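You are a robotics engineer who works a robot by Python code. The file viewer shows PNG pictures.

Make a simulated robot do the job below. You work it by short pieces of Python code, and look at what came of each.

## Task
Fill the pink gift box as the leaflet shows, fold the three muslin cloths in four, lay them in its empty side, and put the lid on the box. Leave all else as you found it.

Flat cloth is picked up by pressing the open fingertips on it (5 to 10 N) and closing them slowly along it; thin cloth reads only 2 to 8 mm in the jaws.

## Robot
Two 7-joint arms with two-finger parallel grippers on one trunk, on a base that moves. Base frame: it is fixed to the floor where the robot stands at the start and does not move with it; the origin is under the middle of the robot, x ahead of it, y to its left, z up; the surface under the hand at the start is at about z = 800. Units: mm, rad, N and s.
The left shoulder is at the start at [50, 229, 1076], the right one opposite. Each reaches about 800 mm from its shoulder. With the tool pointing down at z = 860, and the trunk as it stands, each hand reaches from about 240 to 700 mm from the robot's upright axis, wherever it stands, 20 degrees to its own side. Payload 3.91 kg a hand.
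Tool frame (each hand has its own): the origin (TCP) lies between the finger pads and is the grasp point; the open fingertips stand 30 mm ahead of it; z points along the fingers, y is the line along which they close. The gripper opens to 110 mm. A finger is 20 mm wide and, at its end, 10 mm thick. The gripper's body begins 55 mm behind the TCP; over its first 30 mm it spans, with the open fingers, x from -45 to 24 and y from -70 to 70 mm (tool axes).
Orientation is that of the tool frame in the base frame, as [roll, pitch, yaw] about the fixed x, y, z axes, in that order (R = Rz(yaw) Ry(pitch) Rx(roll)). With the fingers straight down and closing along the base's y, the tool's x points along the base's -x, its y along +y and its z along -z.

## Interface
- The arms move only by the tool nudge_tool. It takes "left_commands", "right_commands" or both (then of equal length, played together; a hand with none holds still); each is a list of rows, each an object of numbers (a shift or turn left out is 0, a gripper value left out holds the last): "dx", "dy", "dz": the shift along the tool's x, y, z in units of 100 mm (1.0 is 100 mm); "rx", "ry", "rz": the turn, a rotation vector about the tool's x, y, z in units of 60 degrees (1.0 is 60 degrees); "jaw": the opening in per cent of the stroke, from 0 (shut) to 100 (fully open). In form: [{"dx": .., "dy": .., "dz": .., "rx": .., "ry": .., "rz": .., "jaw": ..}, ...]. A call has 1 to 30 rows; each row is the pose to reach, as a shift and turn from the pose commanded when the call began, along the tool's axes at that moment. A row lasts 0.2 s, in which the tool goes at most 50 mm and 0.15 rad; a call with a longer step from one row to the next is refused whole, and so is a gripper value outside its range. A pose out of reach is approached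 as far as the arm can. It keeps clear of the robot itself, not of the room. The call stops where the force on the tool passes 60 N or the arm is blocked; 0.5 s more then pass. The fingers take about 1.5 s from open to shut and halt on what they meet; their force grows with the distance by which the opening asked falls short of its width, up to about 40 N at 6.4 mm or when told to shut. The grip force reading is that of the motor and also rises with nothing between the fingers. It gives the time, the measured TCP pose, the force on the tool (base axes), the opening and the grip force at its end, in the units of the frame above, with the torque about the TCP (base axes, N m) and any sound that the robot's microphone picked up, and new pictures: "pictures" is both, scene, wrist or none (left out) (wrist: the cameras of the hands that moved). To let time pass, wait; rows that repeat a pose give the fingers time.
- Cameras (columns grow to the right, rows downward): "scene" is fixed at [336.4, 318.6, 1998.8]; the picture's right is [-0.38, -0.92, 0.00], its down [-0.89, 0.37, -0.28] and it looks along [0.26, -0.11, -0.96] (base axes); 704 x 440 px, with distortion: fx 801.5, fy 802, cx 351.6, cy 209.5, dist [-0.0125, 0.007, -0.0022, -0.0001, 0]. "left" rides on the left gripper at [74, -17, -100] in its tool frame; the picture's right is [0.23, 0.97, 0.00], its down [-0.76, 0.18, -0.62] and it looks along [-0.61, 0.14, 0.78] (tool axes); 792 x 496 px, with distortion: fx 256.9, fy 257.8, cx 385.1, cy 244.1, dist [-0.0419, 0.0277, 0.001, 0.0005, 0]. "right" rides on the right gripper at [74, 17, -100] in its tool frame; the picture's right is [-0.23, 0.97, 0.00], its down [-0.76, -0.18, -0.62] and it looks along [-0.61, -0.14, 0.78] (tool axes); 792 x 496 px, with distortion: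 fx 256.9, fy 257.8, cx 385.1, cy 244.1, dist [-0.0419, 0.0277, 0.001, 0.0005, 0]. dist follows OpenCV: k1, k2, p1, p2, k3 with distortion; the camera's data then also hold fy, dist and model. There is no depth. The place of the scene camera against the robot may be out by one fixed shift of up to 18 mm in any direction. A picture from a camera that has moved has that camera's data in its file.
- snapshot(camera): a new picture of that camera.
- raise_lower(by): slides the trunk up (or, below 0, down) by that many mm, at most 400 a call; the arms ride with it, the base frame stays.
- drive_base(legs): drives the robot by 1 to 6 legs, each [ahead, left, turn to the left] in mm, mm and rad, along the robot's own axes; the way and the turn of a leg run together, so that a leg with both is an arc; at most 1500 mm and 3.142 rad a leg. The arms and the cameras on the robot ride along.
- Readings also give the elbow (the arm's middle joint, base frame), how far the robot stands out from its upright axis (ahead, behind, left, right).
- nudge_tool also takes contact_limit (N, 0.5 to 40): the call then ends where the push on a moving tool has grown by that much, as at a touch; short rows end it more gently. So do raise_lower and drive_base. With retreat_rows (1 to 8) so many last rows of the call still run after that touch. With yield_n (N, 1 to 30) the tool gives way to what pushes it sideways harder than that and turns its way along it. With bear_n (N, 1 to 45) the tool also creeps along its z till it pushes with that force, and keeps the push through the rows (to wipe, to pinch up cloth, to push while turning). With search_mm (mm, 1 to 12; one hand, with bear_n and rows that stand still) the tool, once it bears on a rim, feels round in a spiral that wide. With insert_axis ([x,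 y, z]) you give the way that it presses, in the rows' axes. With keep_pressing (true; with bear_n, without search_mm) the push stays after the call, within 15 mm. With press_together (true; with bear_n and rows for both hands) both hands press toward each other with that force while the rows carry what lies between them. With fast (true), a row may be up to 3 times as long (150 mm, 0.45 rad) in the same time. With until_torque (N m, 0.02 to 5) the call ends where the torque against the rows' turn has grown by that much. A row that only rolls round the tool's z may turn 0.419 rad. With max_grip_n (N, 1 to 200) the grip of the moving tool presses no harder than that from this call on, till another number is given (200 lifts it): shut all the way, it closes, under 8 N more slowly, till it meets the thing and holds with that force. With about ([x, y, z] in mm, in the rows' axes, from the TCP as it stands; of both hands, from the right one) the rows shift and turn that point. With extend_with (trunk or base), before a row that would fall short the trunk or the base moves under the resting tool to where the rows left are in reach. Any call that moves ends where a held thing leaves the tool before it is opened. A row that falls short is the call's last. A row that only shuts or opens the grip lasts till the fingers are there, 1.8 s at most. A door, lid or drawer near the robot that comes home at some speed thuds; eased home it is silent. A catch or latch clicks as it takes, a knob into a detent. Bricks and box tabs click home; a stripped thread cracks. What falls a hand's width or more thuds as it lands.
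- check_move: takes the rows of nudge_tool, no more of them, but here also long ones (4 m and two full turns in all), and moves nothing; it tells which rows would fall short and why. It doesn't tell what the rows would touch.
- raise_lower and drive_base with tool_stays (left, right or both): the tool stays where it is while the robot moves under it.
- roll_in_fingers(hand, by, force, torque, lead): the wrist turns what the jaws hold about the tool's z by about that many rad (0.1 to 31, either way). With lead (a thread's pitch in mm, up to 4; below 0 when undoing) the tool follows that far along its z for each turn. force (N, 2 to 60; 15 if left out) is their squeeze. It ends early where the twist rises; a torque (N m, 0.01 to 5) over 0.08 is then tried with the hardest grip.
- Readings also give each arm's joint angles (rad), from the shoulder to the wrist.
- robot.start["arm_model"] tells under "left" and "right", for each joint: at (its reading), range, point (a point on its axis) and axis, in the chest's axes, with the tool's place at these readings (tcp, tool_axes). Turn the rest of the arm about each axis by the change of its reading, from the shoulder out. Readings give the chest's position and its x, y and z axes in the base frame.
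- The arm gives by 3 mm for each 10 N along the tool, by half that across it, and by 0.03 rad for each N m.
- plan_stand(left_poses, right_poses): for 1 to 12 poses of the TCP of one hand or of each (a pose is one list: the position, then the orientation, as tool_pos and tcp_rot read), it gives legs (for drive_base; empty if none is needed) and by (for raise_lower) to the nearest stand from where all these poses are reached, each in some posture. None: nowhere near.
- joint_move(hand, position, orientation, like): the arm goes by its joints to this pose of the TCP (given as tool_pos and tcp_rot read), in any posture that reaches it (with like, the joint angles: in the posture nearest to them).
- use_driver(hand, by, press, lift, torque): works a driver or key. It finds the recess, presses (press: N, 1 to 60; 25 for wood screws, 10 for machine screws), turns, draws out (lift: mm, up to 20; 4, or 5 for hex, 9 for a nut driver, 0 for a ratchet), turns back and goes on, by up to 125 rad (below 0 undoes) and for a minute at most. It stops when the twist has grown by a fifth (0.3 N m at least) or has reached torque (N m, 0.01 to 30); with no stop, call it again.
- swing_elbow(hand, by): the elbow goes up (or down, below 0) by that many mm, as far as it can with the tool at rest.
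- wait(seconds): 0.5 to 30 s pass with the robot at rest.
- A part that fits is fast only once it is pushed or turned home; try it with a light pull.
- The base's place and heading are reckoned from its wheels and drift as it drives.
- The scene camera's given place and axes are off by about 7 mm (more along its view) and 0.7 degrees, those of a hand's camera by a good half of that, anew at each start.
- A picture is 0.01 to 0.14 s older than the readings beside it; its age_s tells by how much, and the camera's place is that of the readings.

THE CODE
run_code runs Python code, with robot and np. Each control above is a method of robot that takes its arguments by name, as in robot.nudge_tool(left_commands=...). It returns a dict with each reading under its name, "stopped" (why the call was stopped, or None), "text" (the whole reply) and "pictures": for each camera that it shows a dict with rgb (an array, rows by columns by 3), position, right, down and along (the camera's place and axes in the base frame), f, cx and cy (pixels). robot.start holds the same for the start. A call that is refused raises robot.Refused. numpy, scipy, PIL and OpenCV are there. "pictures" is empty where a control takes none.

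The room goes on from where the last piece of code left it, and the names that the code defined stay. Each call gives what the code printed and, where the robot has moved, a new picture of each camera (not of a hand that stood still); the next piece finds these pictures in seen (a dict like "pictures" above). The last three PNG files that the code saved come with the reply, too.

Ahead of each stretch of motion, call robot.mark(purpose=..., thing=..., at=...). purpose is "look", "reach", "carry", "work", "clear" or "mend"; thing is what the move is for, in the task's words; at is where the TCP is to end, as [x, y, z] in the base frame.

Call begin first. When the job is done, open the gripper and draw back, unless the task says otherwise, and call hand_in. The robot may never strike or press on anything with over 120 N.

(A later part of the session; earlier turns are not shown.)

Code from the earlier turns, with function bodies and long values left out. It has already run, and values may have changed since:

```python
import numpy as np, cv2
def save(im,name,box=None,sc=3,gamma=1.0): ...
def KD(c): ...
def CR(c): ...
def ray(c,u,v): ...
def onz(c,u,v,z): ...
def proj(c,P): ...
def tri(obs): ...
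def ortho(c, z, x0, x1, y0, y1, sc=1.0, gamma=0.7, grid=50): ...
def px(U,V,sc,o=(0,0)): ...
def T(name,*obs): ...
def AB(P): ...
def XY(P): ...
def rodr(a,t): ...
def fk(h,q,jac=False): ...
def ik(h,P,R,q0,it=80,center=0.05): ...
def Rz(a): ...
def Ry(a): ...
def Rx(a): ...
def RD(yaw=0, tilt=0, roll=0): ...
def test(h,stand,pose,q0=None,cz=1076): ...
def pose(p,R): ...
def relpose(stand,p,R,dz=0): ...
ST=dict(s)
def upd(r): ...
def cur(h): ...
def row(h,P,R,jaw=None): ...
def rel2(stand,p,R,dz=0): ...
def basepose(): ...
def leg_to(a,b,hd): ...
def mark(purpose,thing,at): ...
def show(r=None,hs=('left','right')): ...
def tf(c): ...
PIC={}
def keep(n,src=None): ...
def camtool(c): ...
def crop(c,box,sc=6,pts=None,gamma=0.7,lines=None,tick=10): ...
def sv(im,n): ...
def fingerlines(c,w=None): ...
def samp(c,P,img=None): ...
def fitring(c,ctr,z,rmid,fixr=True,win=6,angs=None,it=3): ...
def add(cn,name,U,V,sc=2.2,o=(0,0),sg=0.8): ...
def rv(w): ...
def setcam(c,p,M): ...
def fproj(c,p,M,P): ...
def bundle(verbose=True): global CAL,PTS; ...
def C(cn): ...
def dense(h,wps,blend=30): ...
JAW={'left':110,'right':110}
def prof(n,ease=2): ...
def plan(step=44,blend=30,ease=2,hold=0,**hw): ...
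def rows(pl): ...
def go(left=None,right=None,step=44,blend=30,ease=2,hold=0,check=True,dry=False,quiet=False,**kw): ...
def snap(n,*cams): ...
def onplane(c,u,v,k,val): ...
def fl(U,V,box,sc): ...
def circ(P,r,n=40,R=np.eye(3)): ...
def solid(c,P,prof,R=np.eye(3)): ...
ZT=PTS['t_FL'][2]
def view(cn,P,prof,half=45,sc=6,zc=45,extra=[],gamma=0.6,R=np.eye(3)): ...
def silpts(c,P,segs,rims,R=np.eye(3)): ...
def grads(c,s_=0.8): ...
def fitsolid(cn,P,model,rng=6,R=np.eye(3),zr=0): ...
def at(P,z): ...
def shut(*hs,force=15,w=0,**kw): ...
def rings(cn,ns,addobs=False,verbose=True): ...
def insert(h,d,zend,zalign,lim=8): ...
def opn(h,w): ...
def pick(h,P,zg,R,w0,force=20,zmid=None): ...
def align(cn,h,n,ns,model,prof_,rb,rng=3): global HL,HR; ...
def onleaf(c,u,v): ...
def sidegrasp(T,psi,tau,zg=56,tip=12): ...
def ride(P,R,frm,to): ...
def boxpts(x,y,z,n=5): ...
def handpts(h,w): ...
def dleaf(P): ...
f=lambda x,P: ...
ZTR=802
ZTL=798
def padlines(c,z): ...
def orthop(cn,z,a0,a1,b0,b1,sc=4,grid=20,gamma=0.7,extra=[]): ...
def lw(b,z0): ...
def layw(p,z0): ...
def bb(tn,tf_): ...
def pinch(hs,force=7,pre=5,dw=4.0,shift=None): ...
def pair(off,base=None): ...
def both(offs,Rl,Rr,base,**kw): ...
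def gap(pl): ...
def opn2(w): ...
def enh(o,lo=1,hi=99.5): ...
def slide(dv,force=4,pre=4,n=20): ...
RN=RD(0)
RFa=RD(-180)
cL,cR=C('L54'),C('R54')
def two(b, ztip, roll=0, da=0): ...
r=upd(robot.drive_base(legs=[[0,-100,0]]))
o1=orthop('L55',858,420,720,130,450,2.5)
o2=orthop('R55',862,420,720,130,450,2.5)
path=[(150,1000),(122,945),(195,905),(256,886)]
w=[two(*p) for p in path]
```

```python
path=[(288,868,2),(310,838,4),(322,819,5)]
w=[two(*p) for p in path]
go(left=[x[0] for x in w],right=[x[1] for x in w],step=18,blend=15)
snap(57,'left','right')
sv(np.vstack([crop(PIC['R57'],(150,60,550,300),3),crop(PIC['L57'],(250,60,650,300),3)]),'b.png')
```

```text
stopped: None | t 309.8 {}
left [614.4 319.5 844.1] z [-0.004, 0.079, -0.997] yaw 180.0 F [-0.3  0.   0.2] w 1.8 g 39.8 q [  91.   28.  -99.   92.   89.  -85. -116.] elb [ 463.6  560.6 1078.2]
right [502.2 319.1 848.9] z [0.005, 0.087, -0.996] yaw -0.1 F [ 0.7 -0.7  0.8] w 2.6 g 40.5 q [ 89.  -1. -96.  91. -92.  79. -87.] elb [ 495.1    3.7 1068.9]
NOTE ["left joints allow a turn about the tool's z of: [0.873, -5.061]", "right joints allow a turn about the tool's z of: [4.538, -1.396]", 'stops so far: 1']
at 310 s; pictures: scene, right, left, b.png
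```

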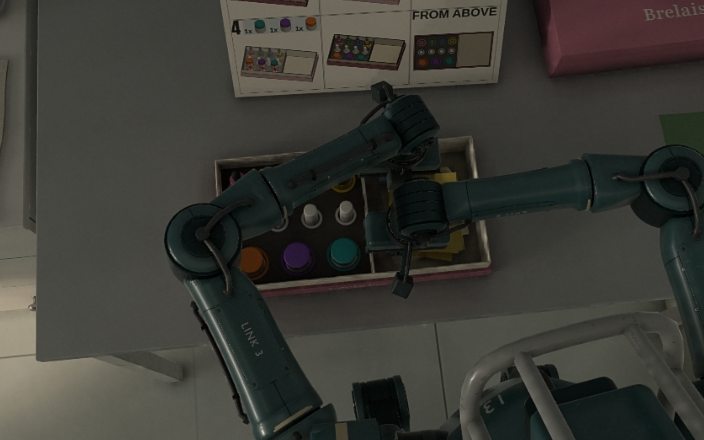

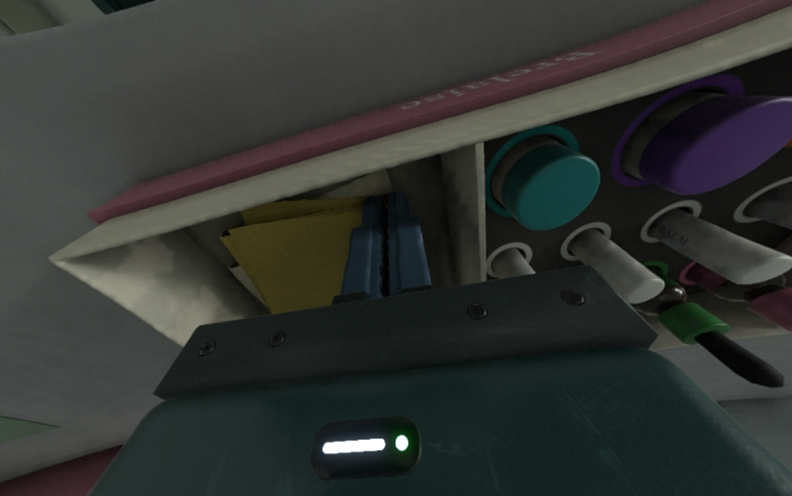

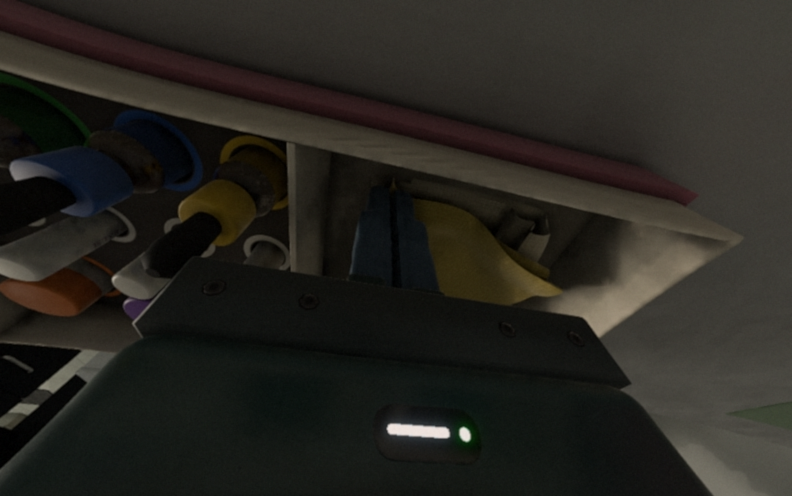

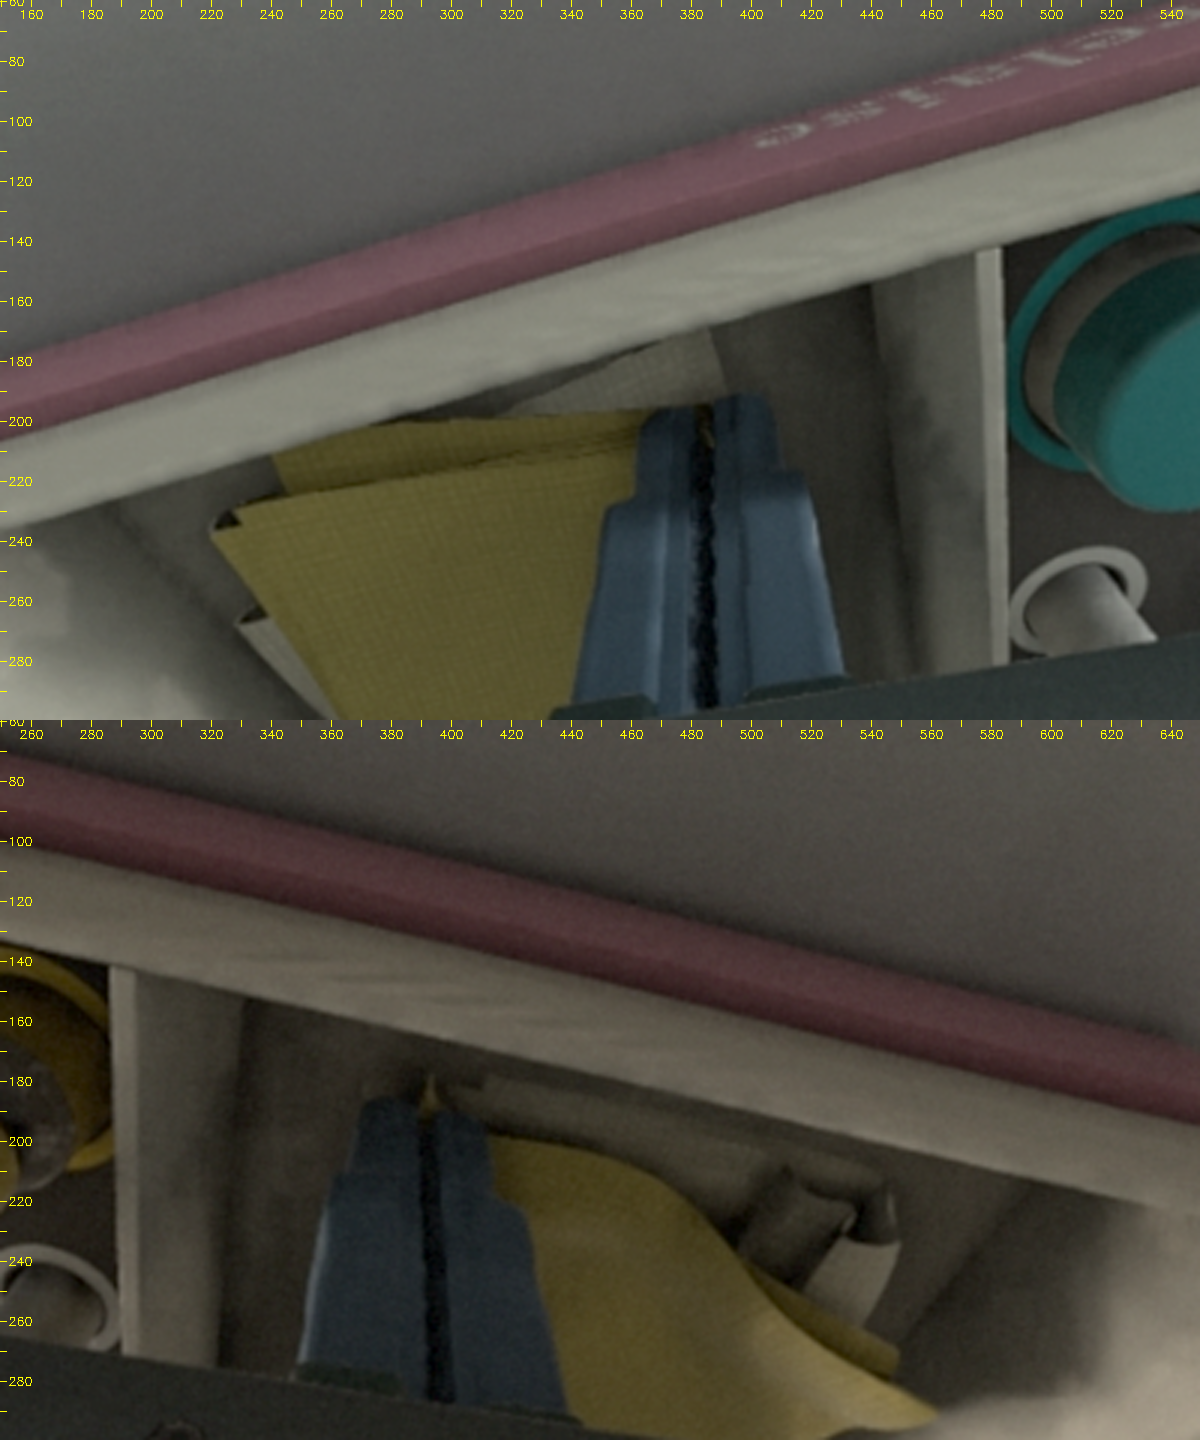

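```python
mark('clear','yellow muslin cloth',[501,318,935])
opn2(14)
w=[two(323,850,4),two(318,905,0)]
go(left=[x[0] for x in w],right=[x[1] for x in w],step=25,blend=15)
snap(58,'left','right')
o1=orthop('L58',812,440,680,170,380,3.5);o2=orthop('R58',816,440,680,170,380,3.5)
sv(np.hstack([o1,o2]),'b.png')
o1=ortho(C('L55'),ZTL,380,800,-450,50,1.6,grid=50);o2=ortho(C('R55'),ZTR,380,800,-450,50,1.6,grid=50)
sv(np.hstack([o1,o2]),'c.png')
```

```text
stopped: None | t 312.0 {}
left [614.7 318.2 930.4] z [-0.0, -0.001, -1.0] yaw 179.9 F [ 0.5 -0.3 -0.3] w 13.8 g 0.0 q [  98.   30.  -92.   93.   96.  -91. -118.] elb [ 456.   572.9 1113. ]
right [502.5 317.2 935.5] z [-0.007, 0.006, -1.0] yaw 0.4 F [ 0.3 -0.4 -0.2] w 13.5 g 0.0 q [ 97.  -4. -89.  87. -82.  91. -89.] elb [ 491.4   16.3 1117.9]
NOTE ["left joints allow a turn about the tool's z of: [0.873, -5.061]", "right joints allow a turn about the tool's z of: [4.887, -1.396]", 'stops so far: 1']
at 312 s; pictures: scene, right, left, b.png, c.png
```

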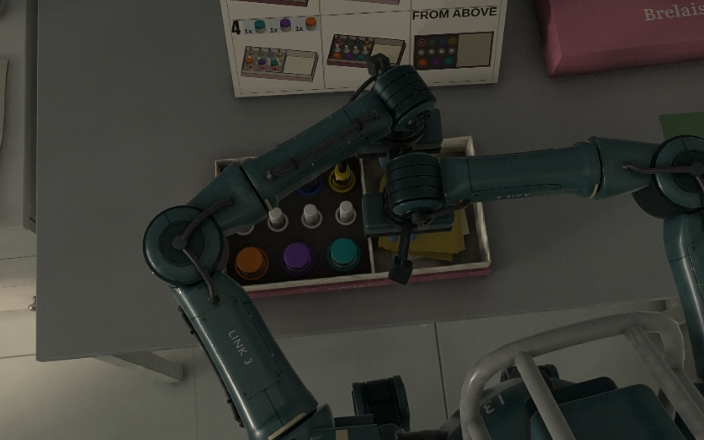

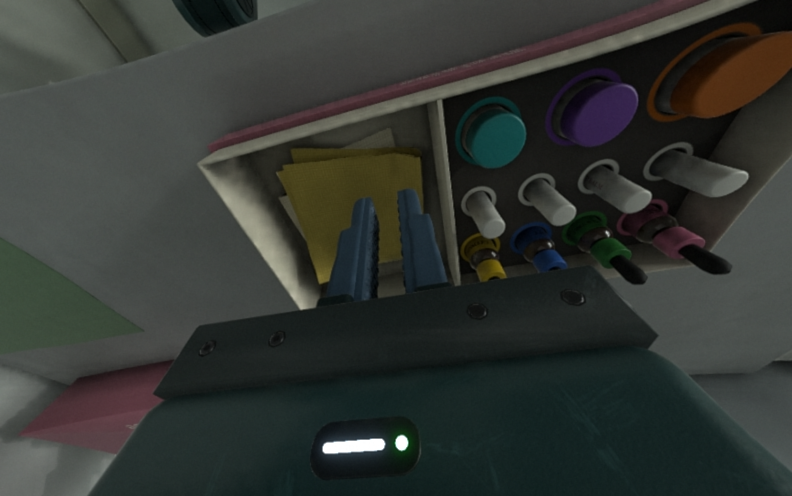

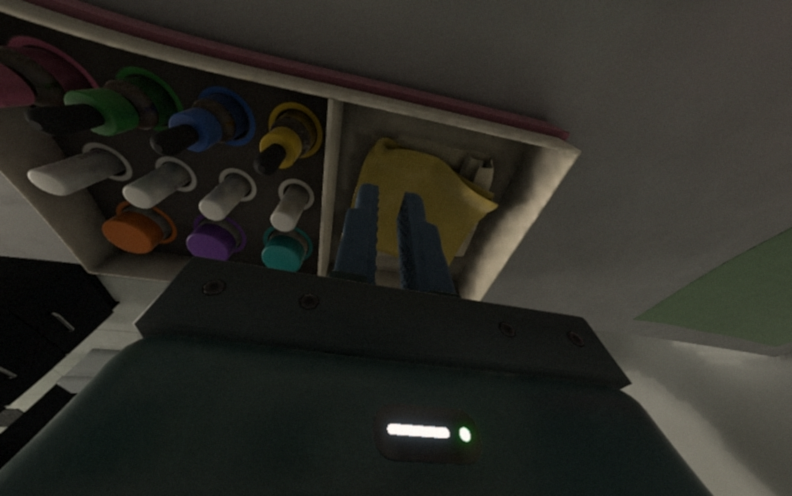

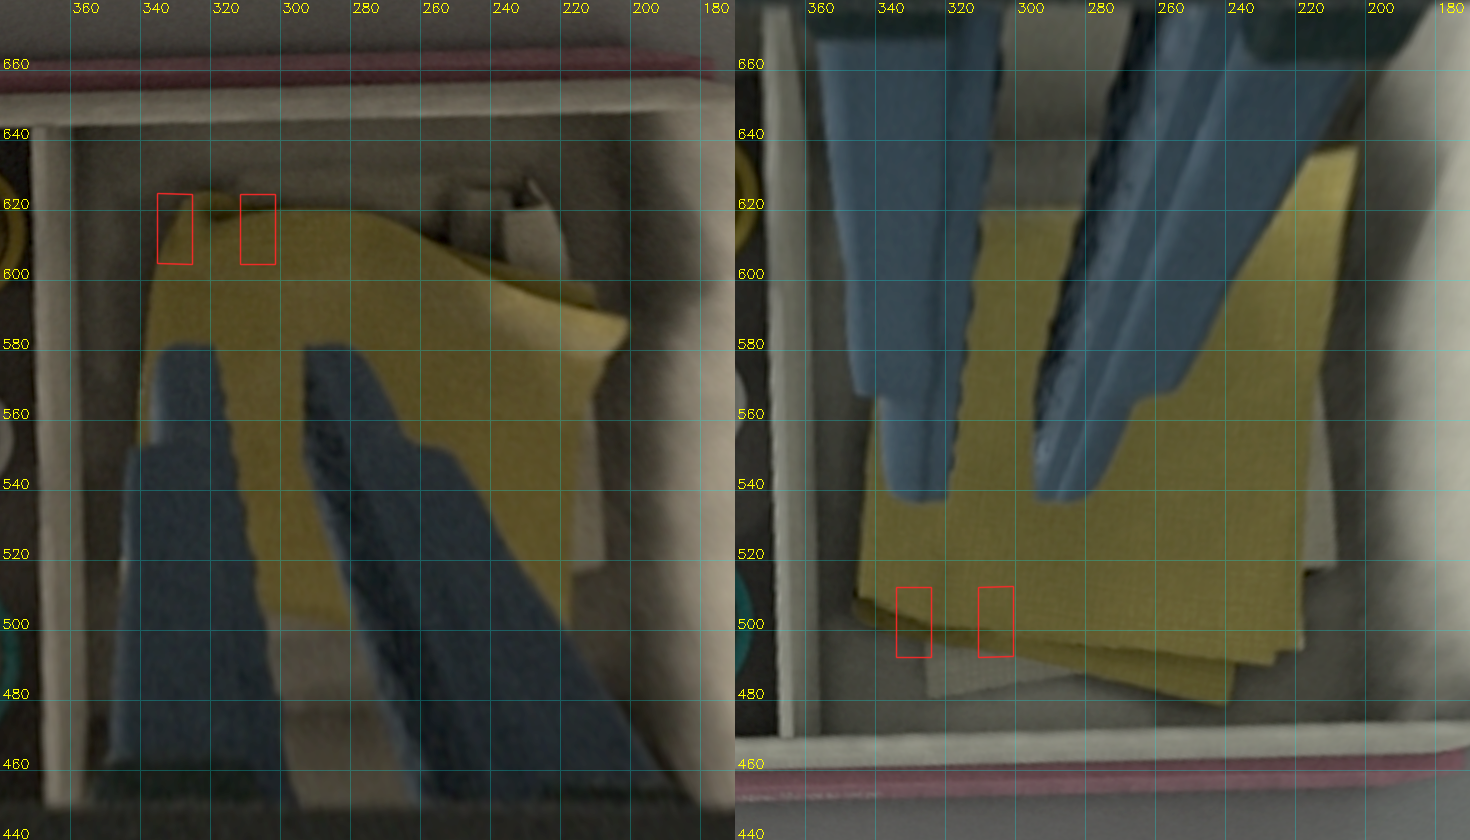

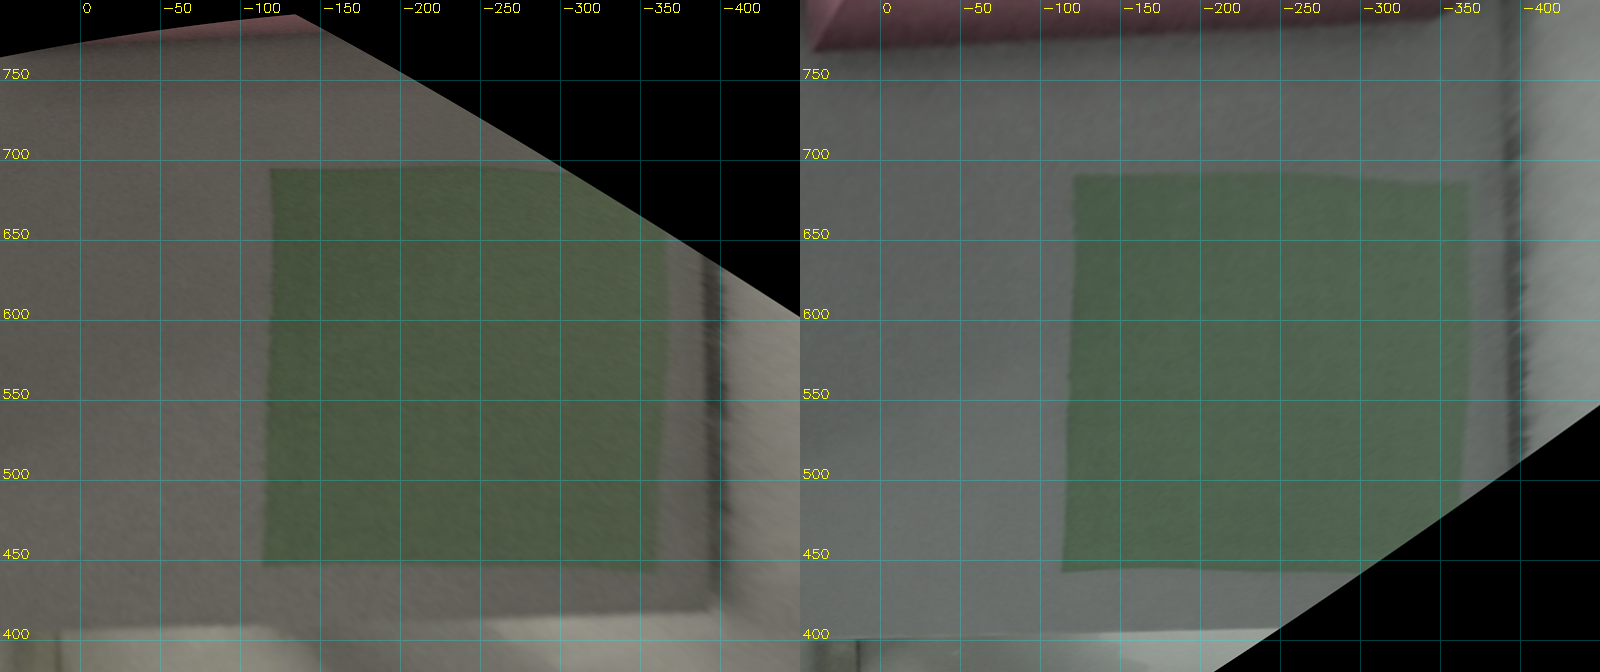

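```python
RF=RD(-90)
qR=np.array(ST['right_joint angles']);qL=np.array(ST['left_joint angles'])
def tst(h,st,P,R,q0):
    q,e,er,pts=test(h,st,(np.array(P,float),R),q0)
    print(h,st,P,'q',np.degrees(q).round(),'e',round(e,1),round(er,3),'elb',pts[3].round(),'ws',round(np.linalg.norm(pts[5]-pts[1])))
    return q
st=basepose();st=tuple(round(float(x)) for x in st)
RS=Rx(np.radians(-15))@RF
print(RS[:,2])
q=qR
for P,R in [((520,215,965),RD(-20)),((560,50,930),RD(-60)),((568,-125,835),RS),((568,145,835),RS)]: q=tst('right',st,P,R,q)
for b0 in(120,135):
    s=(133,b0,0.5)
    tst('right',s,(568,-58,835),RF,q);tst('left',s,(568,118,830),RF,qL)
    tst('right',s,(502,35,835),RN,qR);tst('left',s,(615,35,830),RFa,qL)
    tst('right',s,tuple(two(322,825,5)[1][0].round()),two(322,825,5)[1][1],qR)
print(tri([(C('L58'),497,205),(C('R58'),*px(C('R58'),np.array([637,203,816.])))]) if False else tri([(C('L58'),497,205),(C('R58'),*proj(C('R58'),np.array([637,203,816.]))[0])]))
print(ST['chest position'] if 'chest position' in ST else [k for k in ST])
```

```text
[ 0.  -0.3 -1. ]
right (133, 200, 1) (520, 215, 965) q [108.  15. -96. 101. -73.  86. -74.] e 0.0 0.0 elb [ 478.  -82. 1170.] ws 420
right (133, 200, 1) (560, 50, 930) q [ 106.   42. -102.  110.  -79.   86.  -53.] e 0.0 0.0 elb [ 425. -218. 1140.] ws 384
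right (133, 200, 1) (568, -125, 835) q [  94.   60. -106.  109. -102.   89.  -40.] e 0.0 0.0 elb [ 362. -285. 1083.] ws 388
right (133, 200, 1) (568, 145, 835) q [  95.   15. -107.   94.  -89.   89.  -11.] e 0.0 0.0 elb [ 491.  -86. 1098.] ws 445
right (133, 120, 0.5) (568, -58, 835) q [  91.   45. -101.  108.  -92.   80.  -26.] e 0.0 0.0 elb [ 418. -314. 1077.] ws 390
left (133, 120, 0.5) (568, 118, 830) q [ 88.  13. -98.  91.  88. -82. -12.] e 0.0 0.0 elb [ 487.  404. 1063.] ws 454
right (133, 120, 0.5) (502, 35, 835) q [  91.   33. -101.  117.  -94.   80.  -95.] e 0.0 0.0 elb [ 457. -258. 1076.] ws 352
left (133, 120, 0.5) (615, 35, 830) q [  85.   -5.  -94.   64.   88.  -84. -111.] e 0.0 0.0 elb [ 487.  306. 1050.] ws 539
right (133, 120, 0.5) (np.float64(501.0), np.float64(319.0), np.float64(855.0)) q [ 90. -17. -96.  71. -88.  79. -91.] e 0.0 0.0 elb [ 474.    4. 1073.] ws 519
right (133, 135, 0.5) (568, -58, 835) q [  91.   48. -101.  109.  -93.   80.  -28.] e 0.0 0.0 elb [ 409. -308. 1076.] ws 388
left (133, 135, 0.5) (568, 118, 830) q [ 88.  11. -98.  89.  88. -82. -12.] e 0.0 0.0 elb [ 489.  405. 1062.] ws 462
right (133, 135, 0.5) (502, 35, 835) q [  91.   36. -101.  119.  -95.   81.  -96.] e 0.0 0.0 elb [ 449. -257. 1075.] ws 346
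left (133, 135, 0.5) (615, 35, 830) q [  85.   -8.  -94.   60.   87.  -85. -112.] e 0.0 0.0 elb [ 485.  304. 1048.] ws 548
right (133, 135, 0.5) (np.float64(501.0), np.float64(319.0), np.float64(855.0)) q [ 90. -14. -96.  75. -88.  79. -90.] e 0.0 0.0 elb [ 480.    4. 1076.] ws 508
(array([604.8, 223.7, 849.4]), [0.7663829744501155, 0.7663829744501118])
[185.1, 155.5, 1077.8]
at 312 s; pictures: none, as the robot has not moved
```

```python
wl=[((612,262,915),RFa,14),((609,247,875),RFa,14),((608,241,837),RFa,14)]
PG=np.array([568,-132,803.5])-30*RS[:,2]
print(PG)
wr=[((497,190,940),RD(-3),20),((500,100,935),RD(-25),50),((560,-60,900),Rx(np.radians(-10))@RD(-80),100),(PG+[0,0,14],RS,108)]
pl=plan(left=wl,right=wr);print(gap(pl))
go(left=wl,right=wr,dry=True)
```

```text
[ 568.  -124.2  832.5]
[19, 21, 27, 42, 50, 53, 67, 78, 82, 93, 101, 98, 104, 119, 144, 164, 174]
17 rows: every row is in reach
at 312 s; pictures: scene
```

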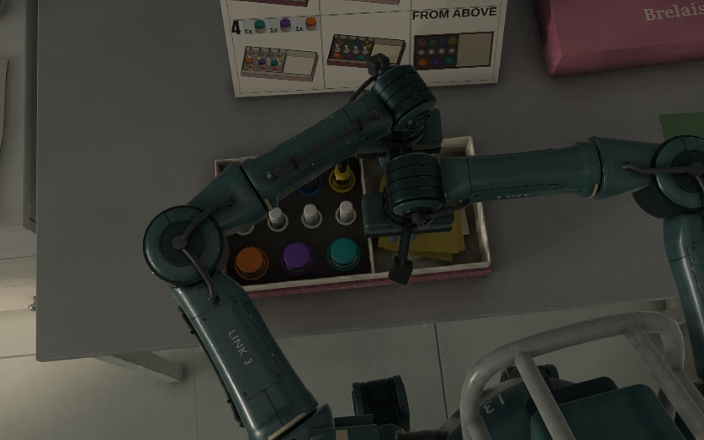

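```python
mark('reach','green muslin cloth',PG)
go(left=wl,right=wr)
snap(59,'left','right')
sv(orthop('R59',ZTR,400,760,-420,-60,2.5),'c.png')
```

```text
stopped: None | t 316.4 {}
left [607.8 239.8 838.3] z [0.0, -0.002, -1.0] yaw -179.7 F [-0.1  0.2  2.9] w 13.8 g 0.0 q [  89.   18.  -98.   87.   89.  -82. -111.] elb [ 481.8  509.7 1069. ]
right [ 566.9 -124.3  848.7] z [0.003, -0.257, -0.966] yaw -90.2 F [ 0.1 -0.2  0.1] w 108.4 g 0.0 q [  94.   61. -103.  109. -101.   92.  -40.] elb [ 358.2 -285.4 1082.9]
NOTE ["left joints allow a turn about the tool's z of: [1.047, -4.887]", "right joints allow a turn about the tool's z of: [3.665, -2.269]", 'stops so far: 1']
at 316 s; pictures: scene, right, left, c.png
```

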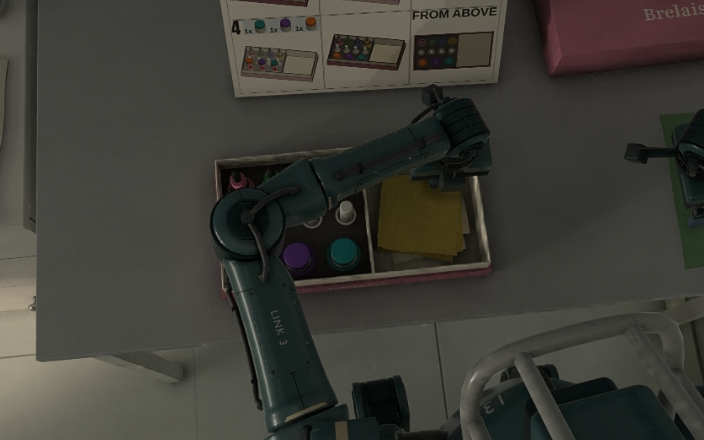

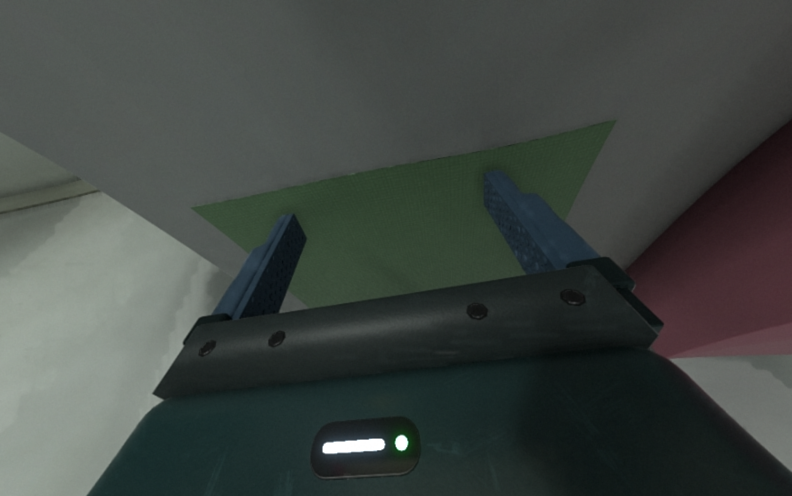

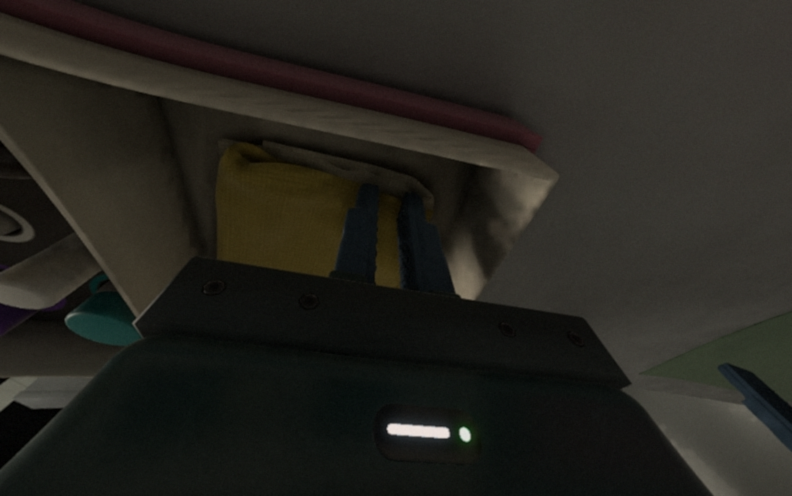

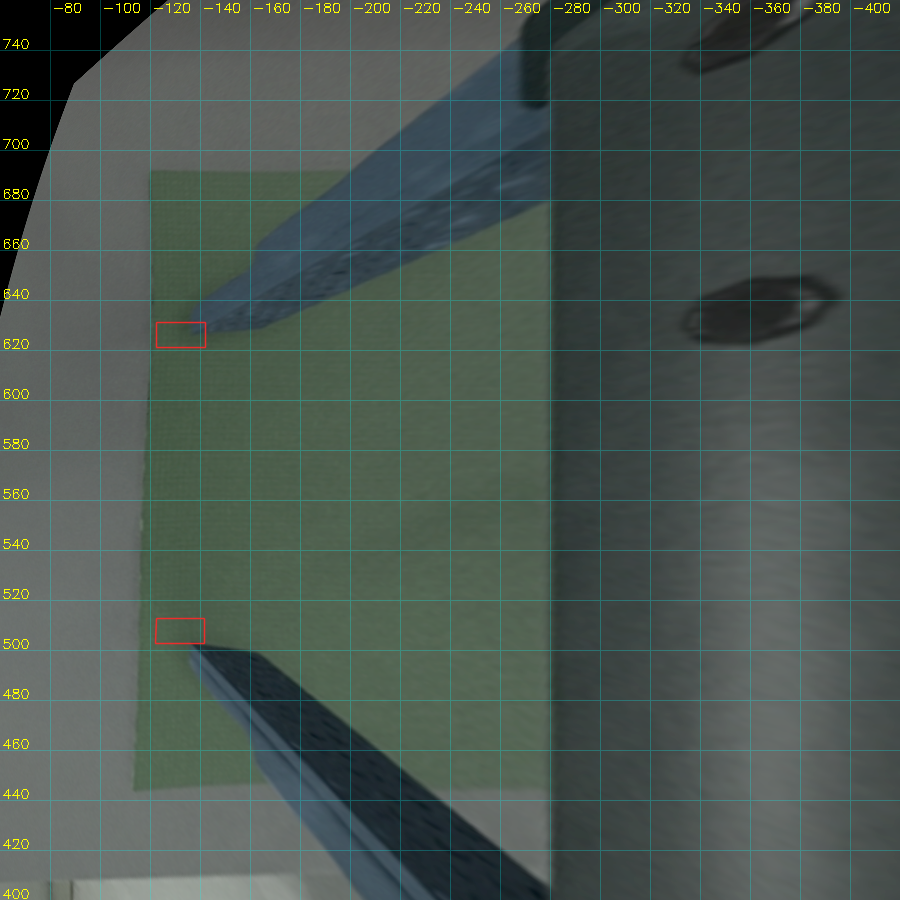

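```python
mark('reach','green muslin cloth',PG+[0,-6,3])
wl=[((609,244,900),RFa,14),((615,270,950),RD(-160),20),((600,350,975),RF,44)]
wr=[(PG+[0,-6,6],RS,108)]
print(gap(plan(left=wl,right=wr)))
go(left=wl,right=wr)
snap(60,'left','right','scene')
sv(crop(PIC['S60'],(350,120,520,290),5),'b.png')
sv(orthop('L60',812,440,680,170,380,3.5),'c.png')
```

```text
[174, 177, 183, 193, 206, 218, 229, 241, 254, 269, 279, 290, 301, 313, 321, 325]
stopped: None | t 319.9 {}
left [600.1 350.9 973.9] z [0.005, -0.005, -1.0] yaw -90.1 F [ 0.7  0.1 -0.6] w 43.4 g 0.0 q [105.  36. -94.  97. 102. -93. -30.] elb [ 432.8  601.4 1143. ]
right [ 568.1 -129.7  838.1] z [0.001, -0.266, -0.964] yaw -90.2 F [ 0.1 -0.3  0.1] w 108.4 g 0.0 q [  92.   61. -103.  108. -103.   91.  -41.] elb [ 357.2 -285.9 1080. ]
NOTE ["left joints allow a turn about the tool's z of: [2.443, -3.84]", "right joints allow a turn about the tool's z of: [3.665, -2.269]", 'stops so far: 1']
at 320 s; pictures: scene, right, left, b.png, c.png
```

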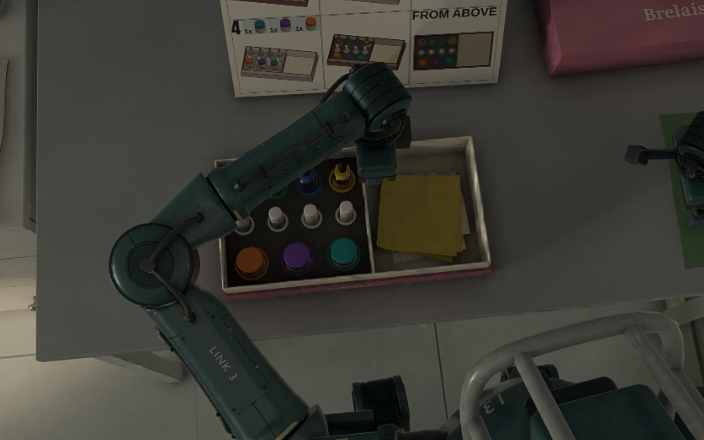

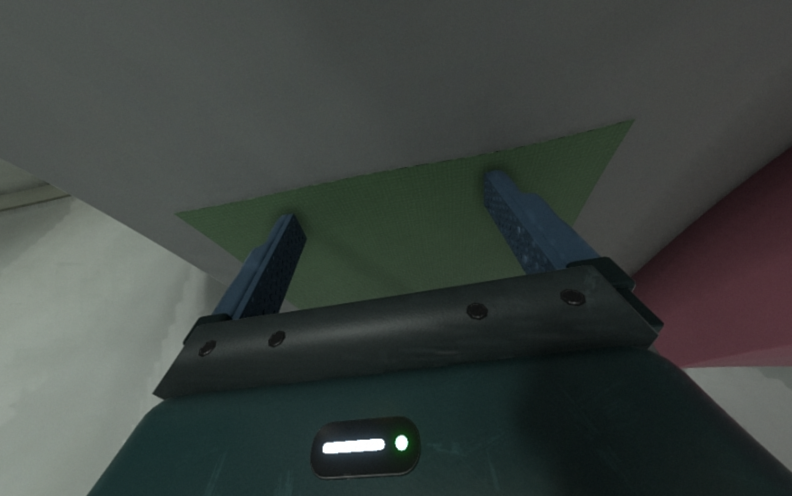

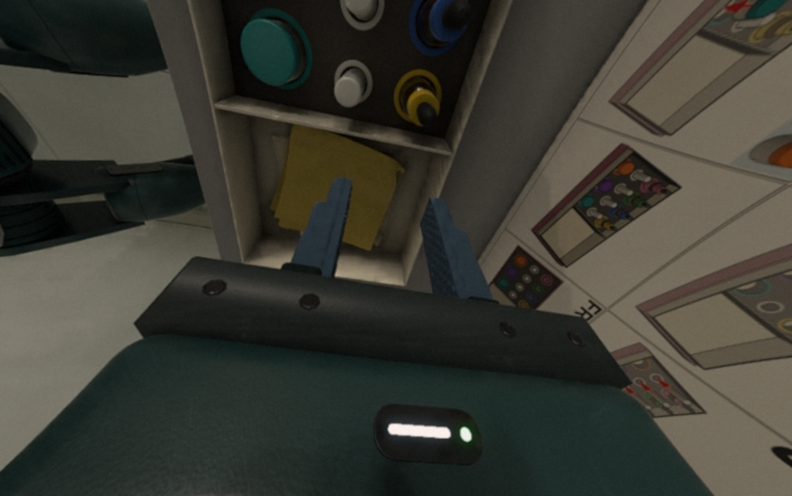

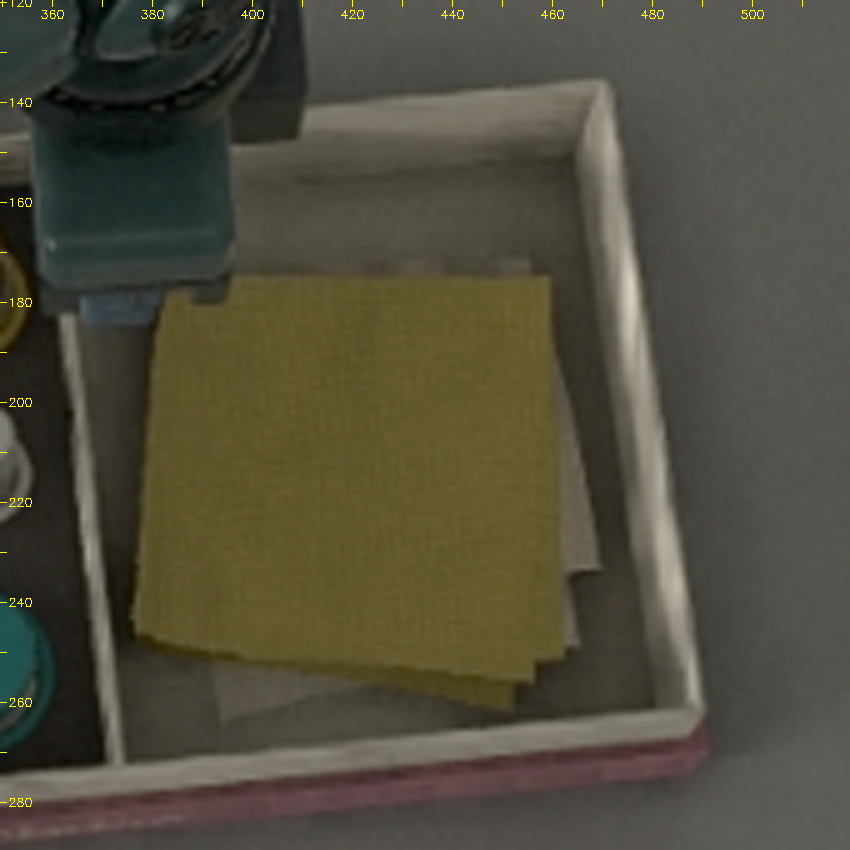

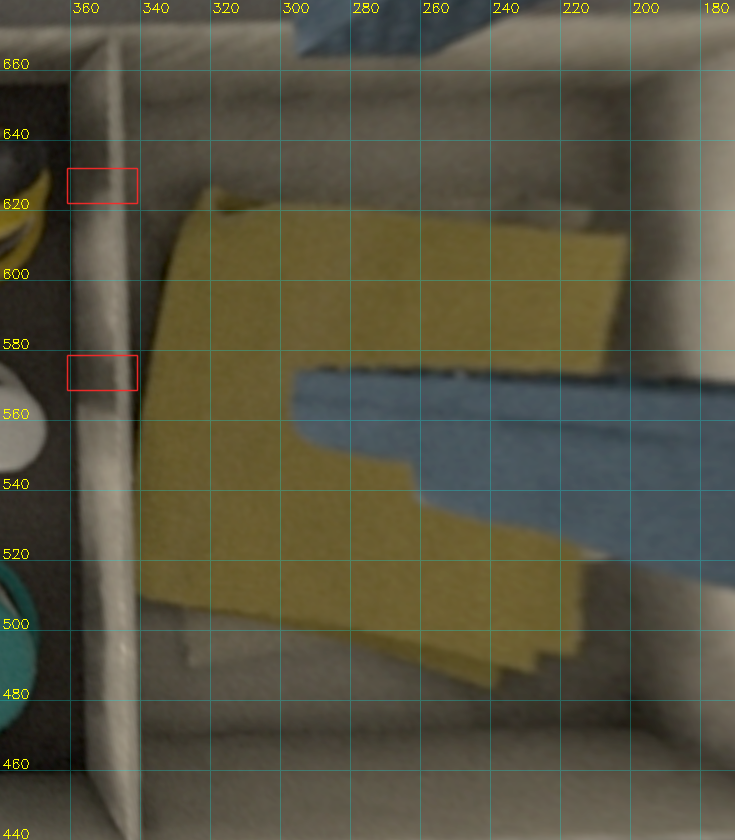

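```python
mark('work','green muslin cloth',[568,145,833])
r=slide({'right':(0,275)},force=7,pre=4,n=18)
snap(61,'left','right','scene')
sv(np.hstack([orthop('R61',ZTR,400,760,-140,220,2),ortho(C('S61'),ZT,400,760,-140,220,2,grid=20)]),'c.png')
```

```text
stopped: None | t 324.7 {}
right [567.9 141.7 835. ] z [0.0, -0.269, -0.963] yaw -90.3 F [ 0.4 -3.8 14.8] w 108.4 g 0.1 q [ 87.  17. -97.  94. -97.  98. -11.] elb [ 488.3  -93.9 1058.2]
at 325 s; pictures: scene, right, c.png
```

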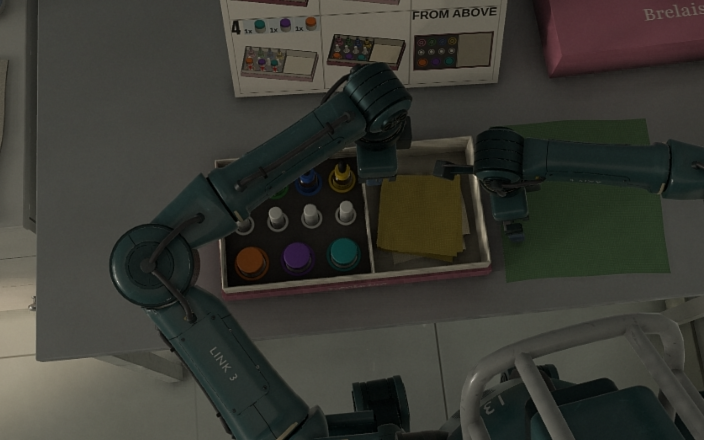

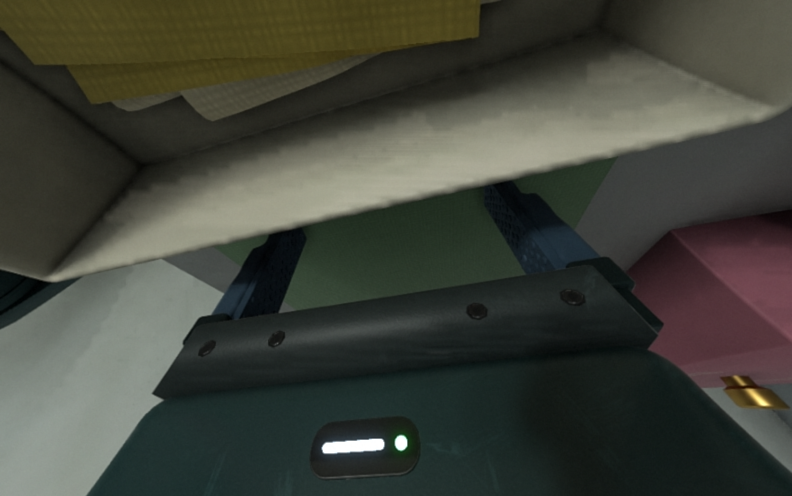

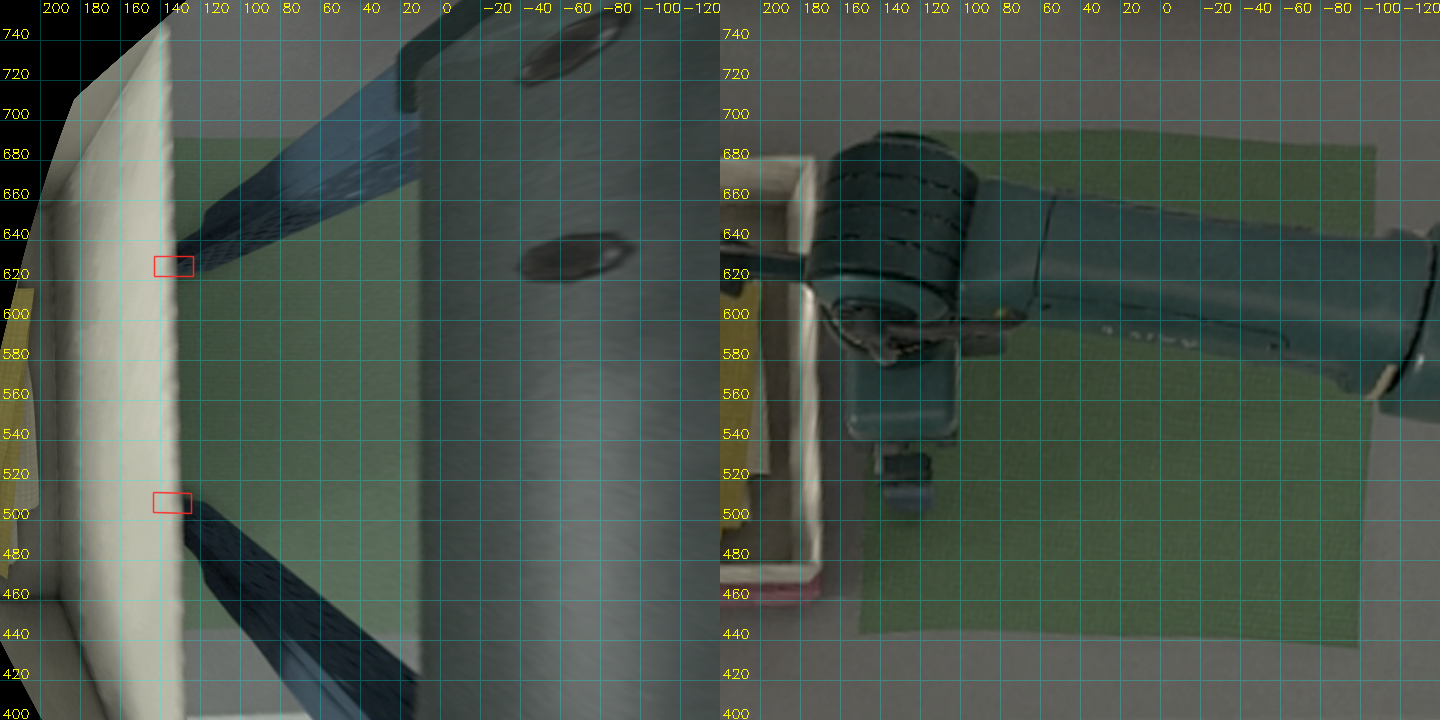

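```python
wr=[((568,140,862),RS,100),((566,40,885),Rx(np.radians(-6))@RF,60),((565,-56,868),RF,44),((565,-56,841),RF,44)]
wl=[((590,290,968),RF,44),((572,170,935),RF,44),((568.5,121,890),RF,44),((568.5,120,837),RF,44)]
print(gap(plan(left=wl,right=wr)))
go(left=wl,right=wr,dry=True)
```

```text
[43, 33, 32, 15, 8, 13, 24, 34, 33]
9 rows: every row is in reach
at 325 s; pictures: scene
```

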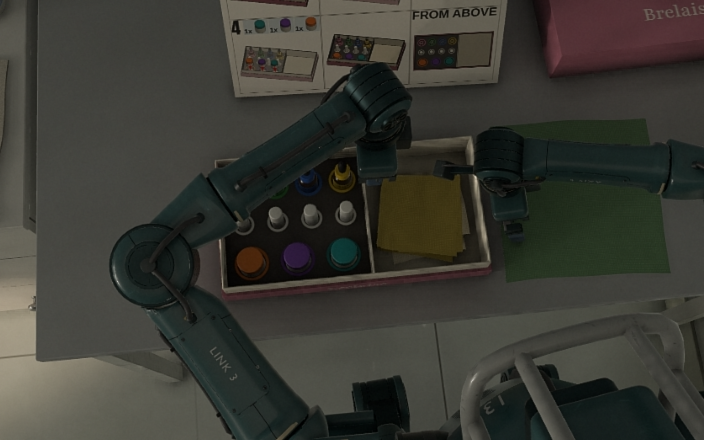

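```python
def plan2(lag={},step=44,blend=30,ease=2,**hw):
    ps={h:plan(step,blend,ease,**{h:w})[h] for h,w in hw.items()}
    ps={h:[(*cur(h),JAW[h])]*lag.get(h,0)+p for h,p in ps.items()}
    n=max(len(p) for p in ps.values());assert n<=30
    return {h:p+[p[-1]]*(n-len(p)) for h,p in ps.items()}
def run(pl,dry=False,**kw):
    cm=rows(pl);t=robot.check_move(**cm)['text']
    if dry: print(len(list(cm.values())[0]),'rows:',t);return
    if 'every row is in reach' not in t: raise RuntimeError(t)
    r=upd(robot.nudge_tool(**cm,**kw))
    for h,ps in pl.items():JAW[h]=ps[-1][2]
    show(r,list(pl));return r
pl=plan2({'left':1},left=wl,right=wr);g=gap(pl);print(g)
assert min(g)>=22
mark('reach','green muslin cloth',[565,-56,833])
run(pl)
snap(62,'left','right','scene')
sv(np.hstack([orthop('L62',ZTL,420,720,0,200,3),orthop('R62',ZTR,420,720,-130,70,3)]),'c.png')
```

```text
[57, 67, 76, 72, 74, 78, 62, 39, 35, 33]
stopped: None | t 327.7 {}
left [569.5 120.6 836.3] z [-0.002, 0.003, -1.0] yaw -89.9 F [ 0.7  0.  -0.5] w 43.4 g 0.1 q [  92.   -2. -102.   78.   95.  -79.  -12.] elb [ 491.1  403.9 1084. ]
right [565.2 -55.6 833.4] z [0.004, 0.003, -1.0] yaw -89.6 F [-0.   0.1  2. ] w 43.7 g 0.2 q [ 83.  59. -92. 110. -96.  84. -38.] elb [ 365.5 -279.2 1056. ]
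at 328 s; pictures: scene, right, left, c.png
```

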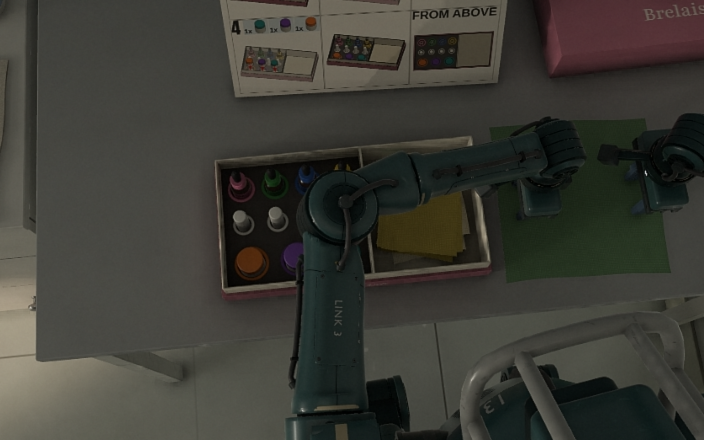

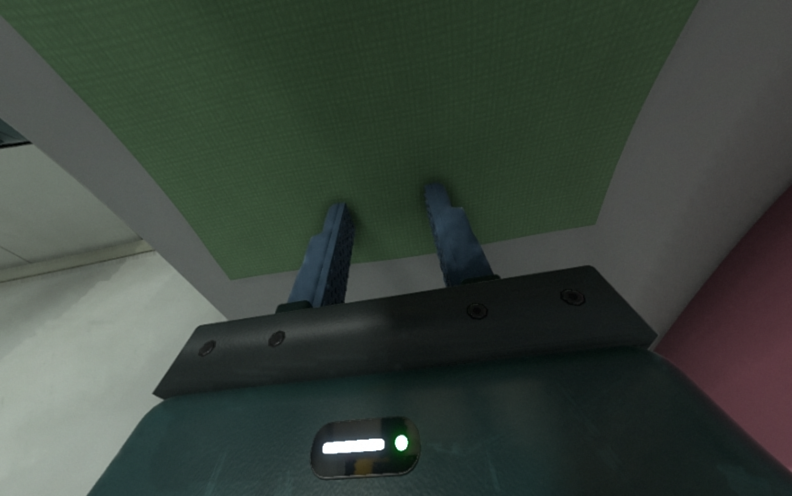

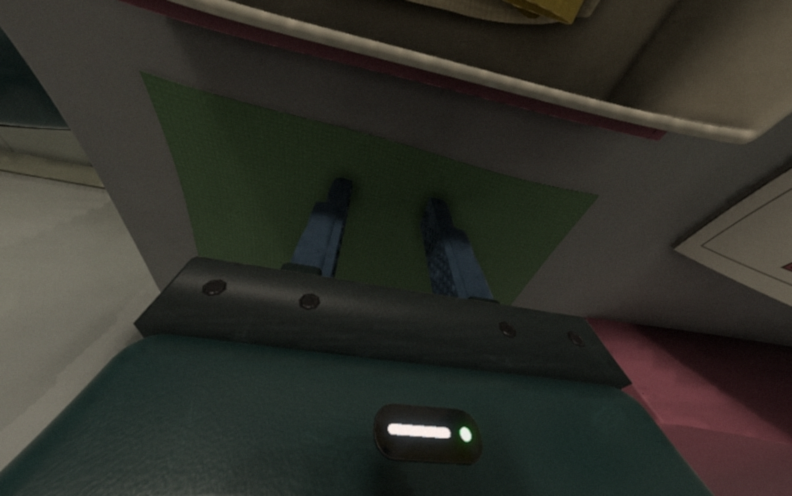

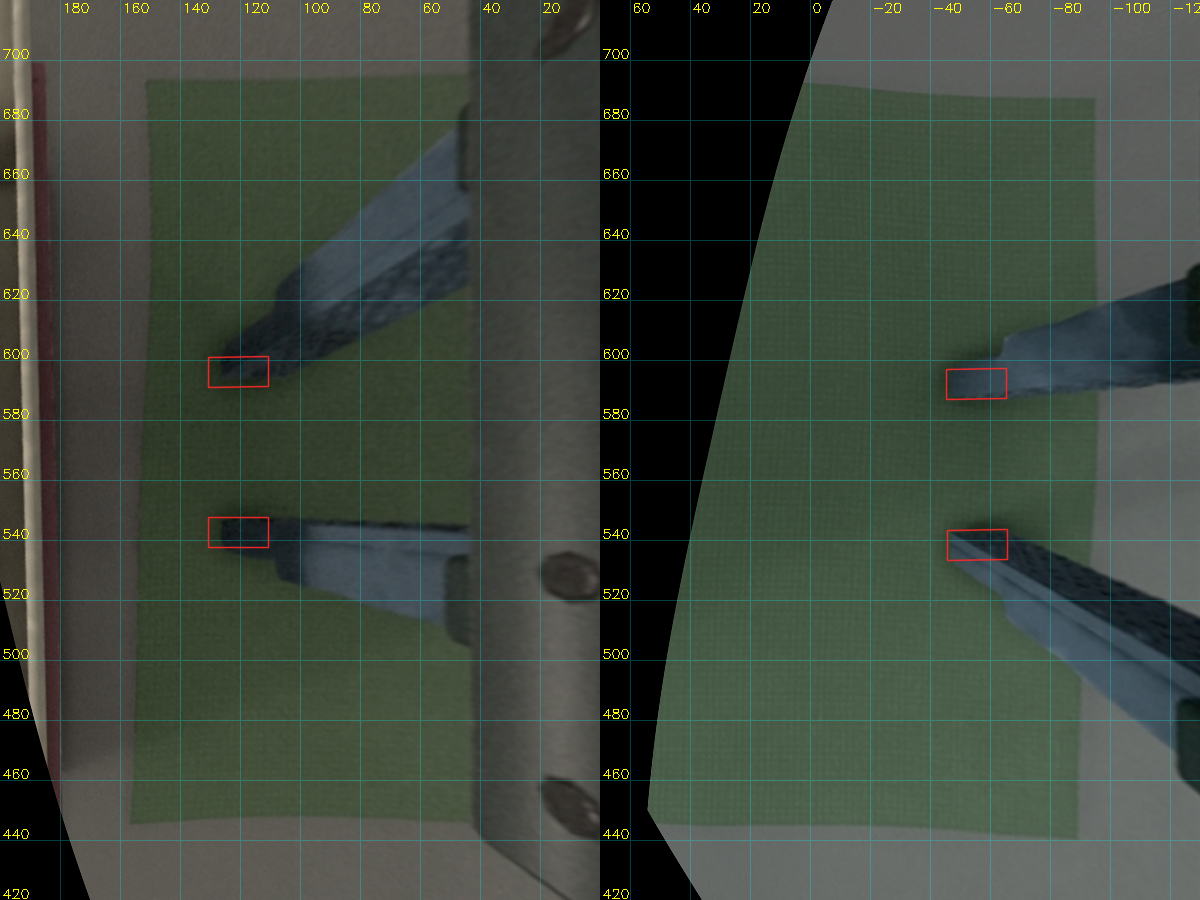

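```python
mark('work','green muslin cloth',[565,-56,833])
r=pinch(['left','right'],7,pre=4)
snap(63,'left','right')
```

```text
stopped: None | t 333.4 {}
left [569.  120.2 829.6] z [0.002, 0.003, -1.0] yaw -89.8 F [ 0.6 -1.1  4.9] w 1.8 g 39.7 q [  91.   -2. -102.   77.   94.  -78.  -12.] elb [ 491.2  402.9 1079.1]
right [565.1 -55.6 833.3] z [0.004, 0.005, -1.0] yaw -89.7 F [-0.6 -0.9  9.4] w 1.8 g 40.5 q [ 83.  59. -92. 110. -96.  84. -38.] elb [ 365.5 -279.2 1056. ]
at 333 s; pictures: scene, right, left
```

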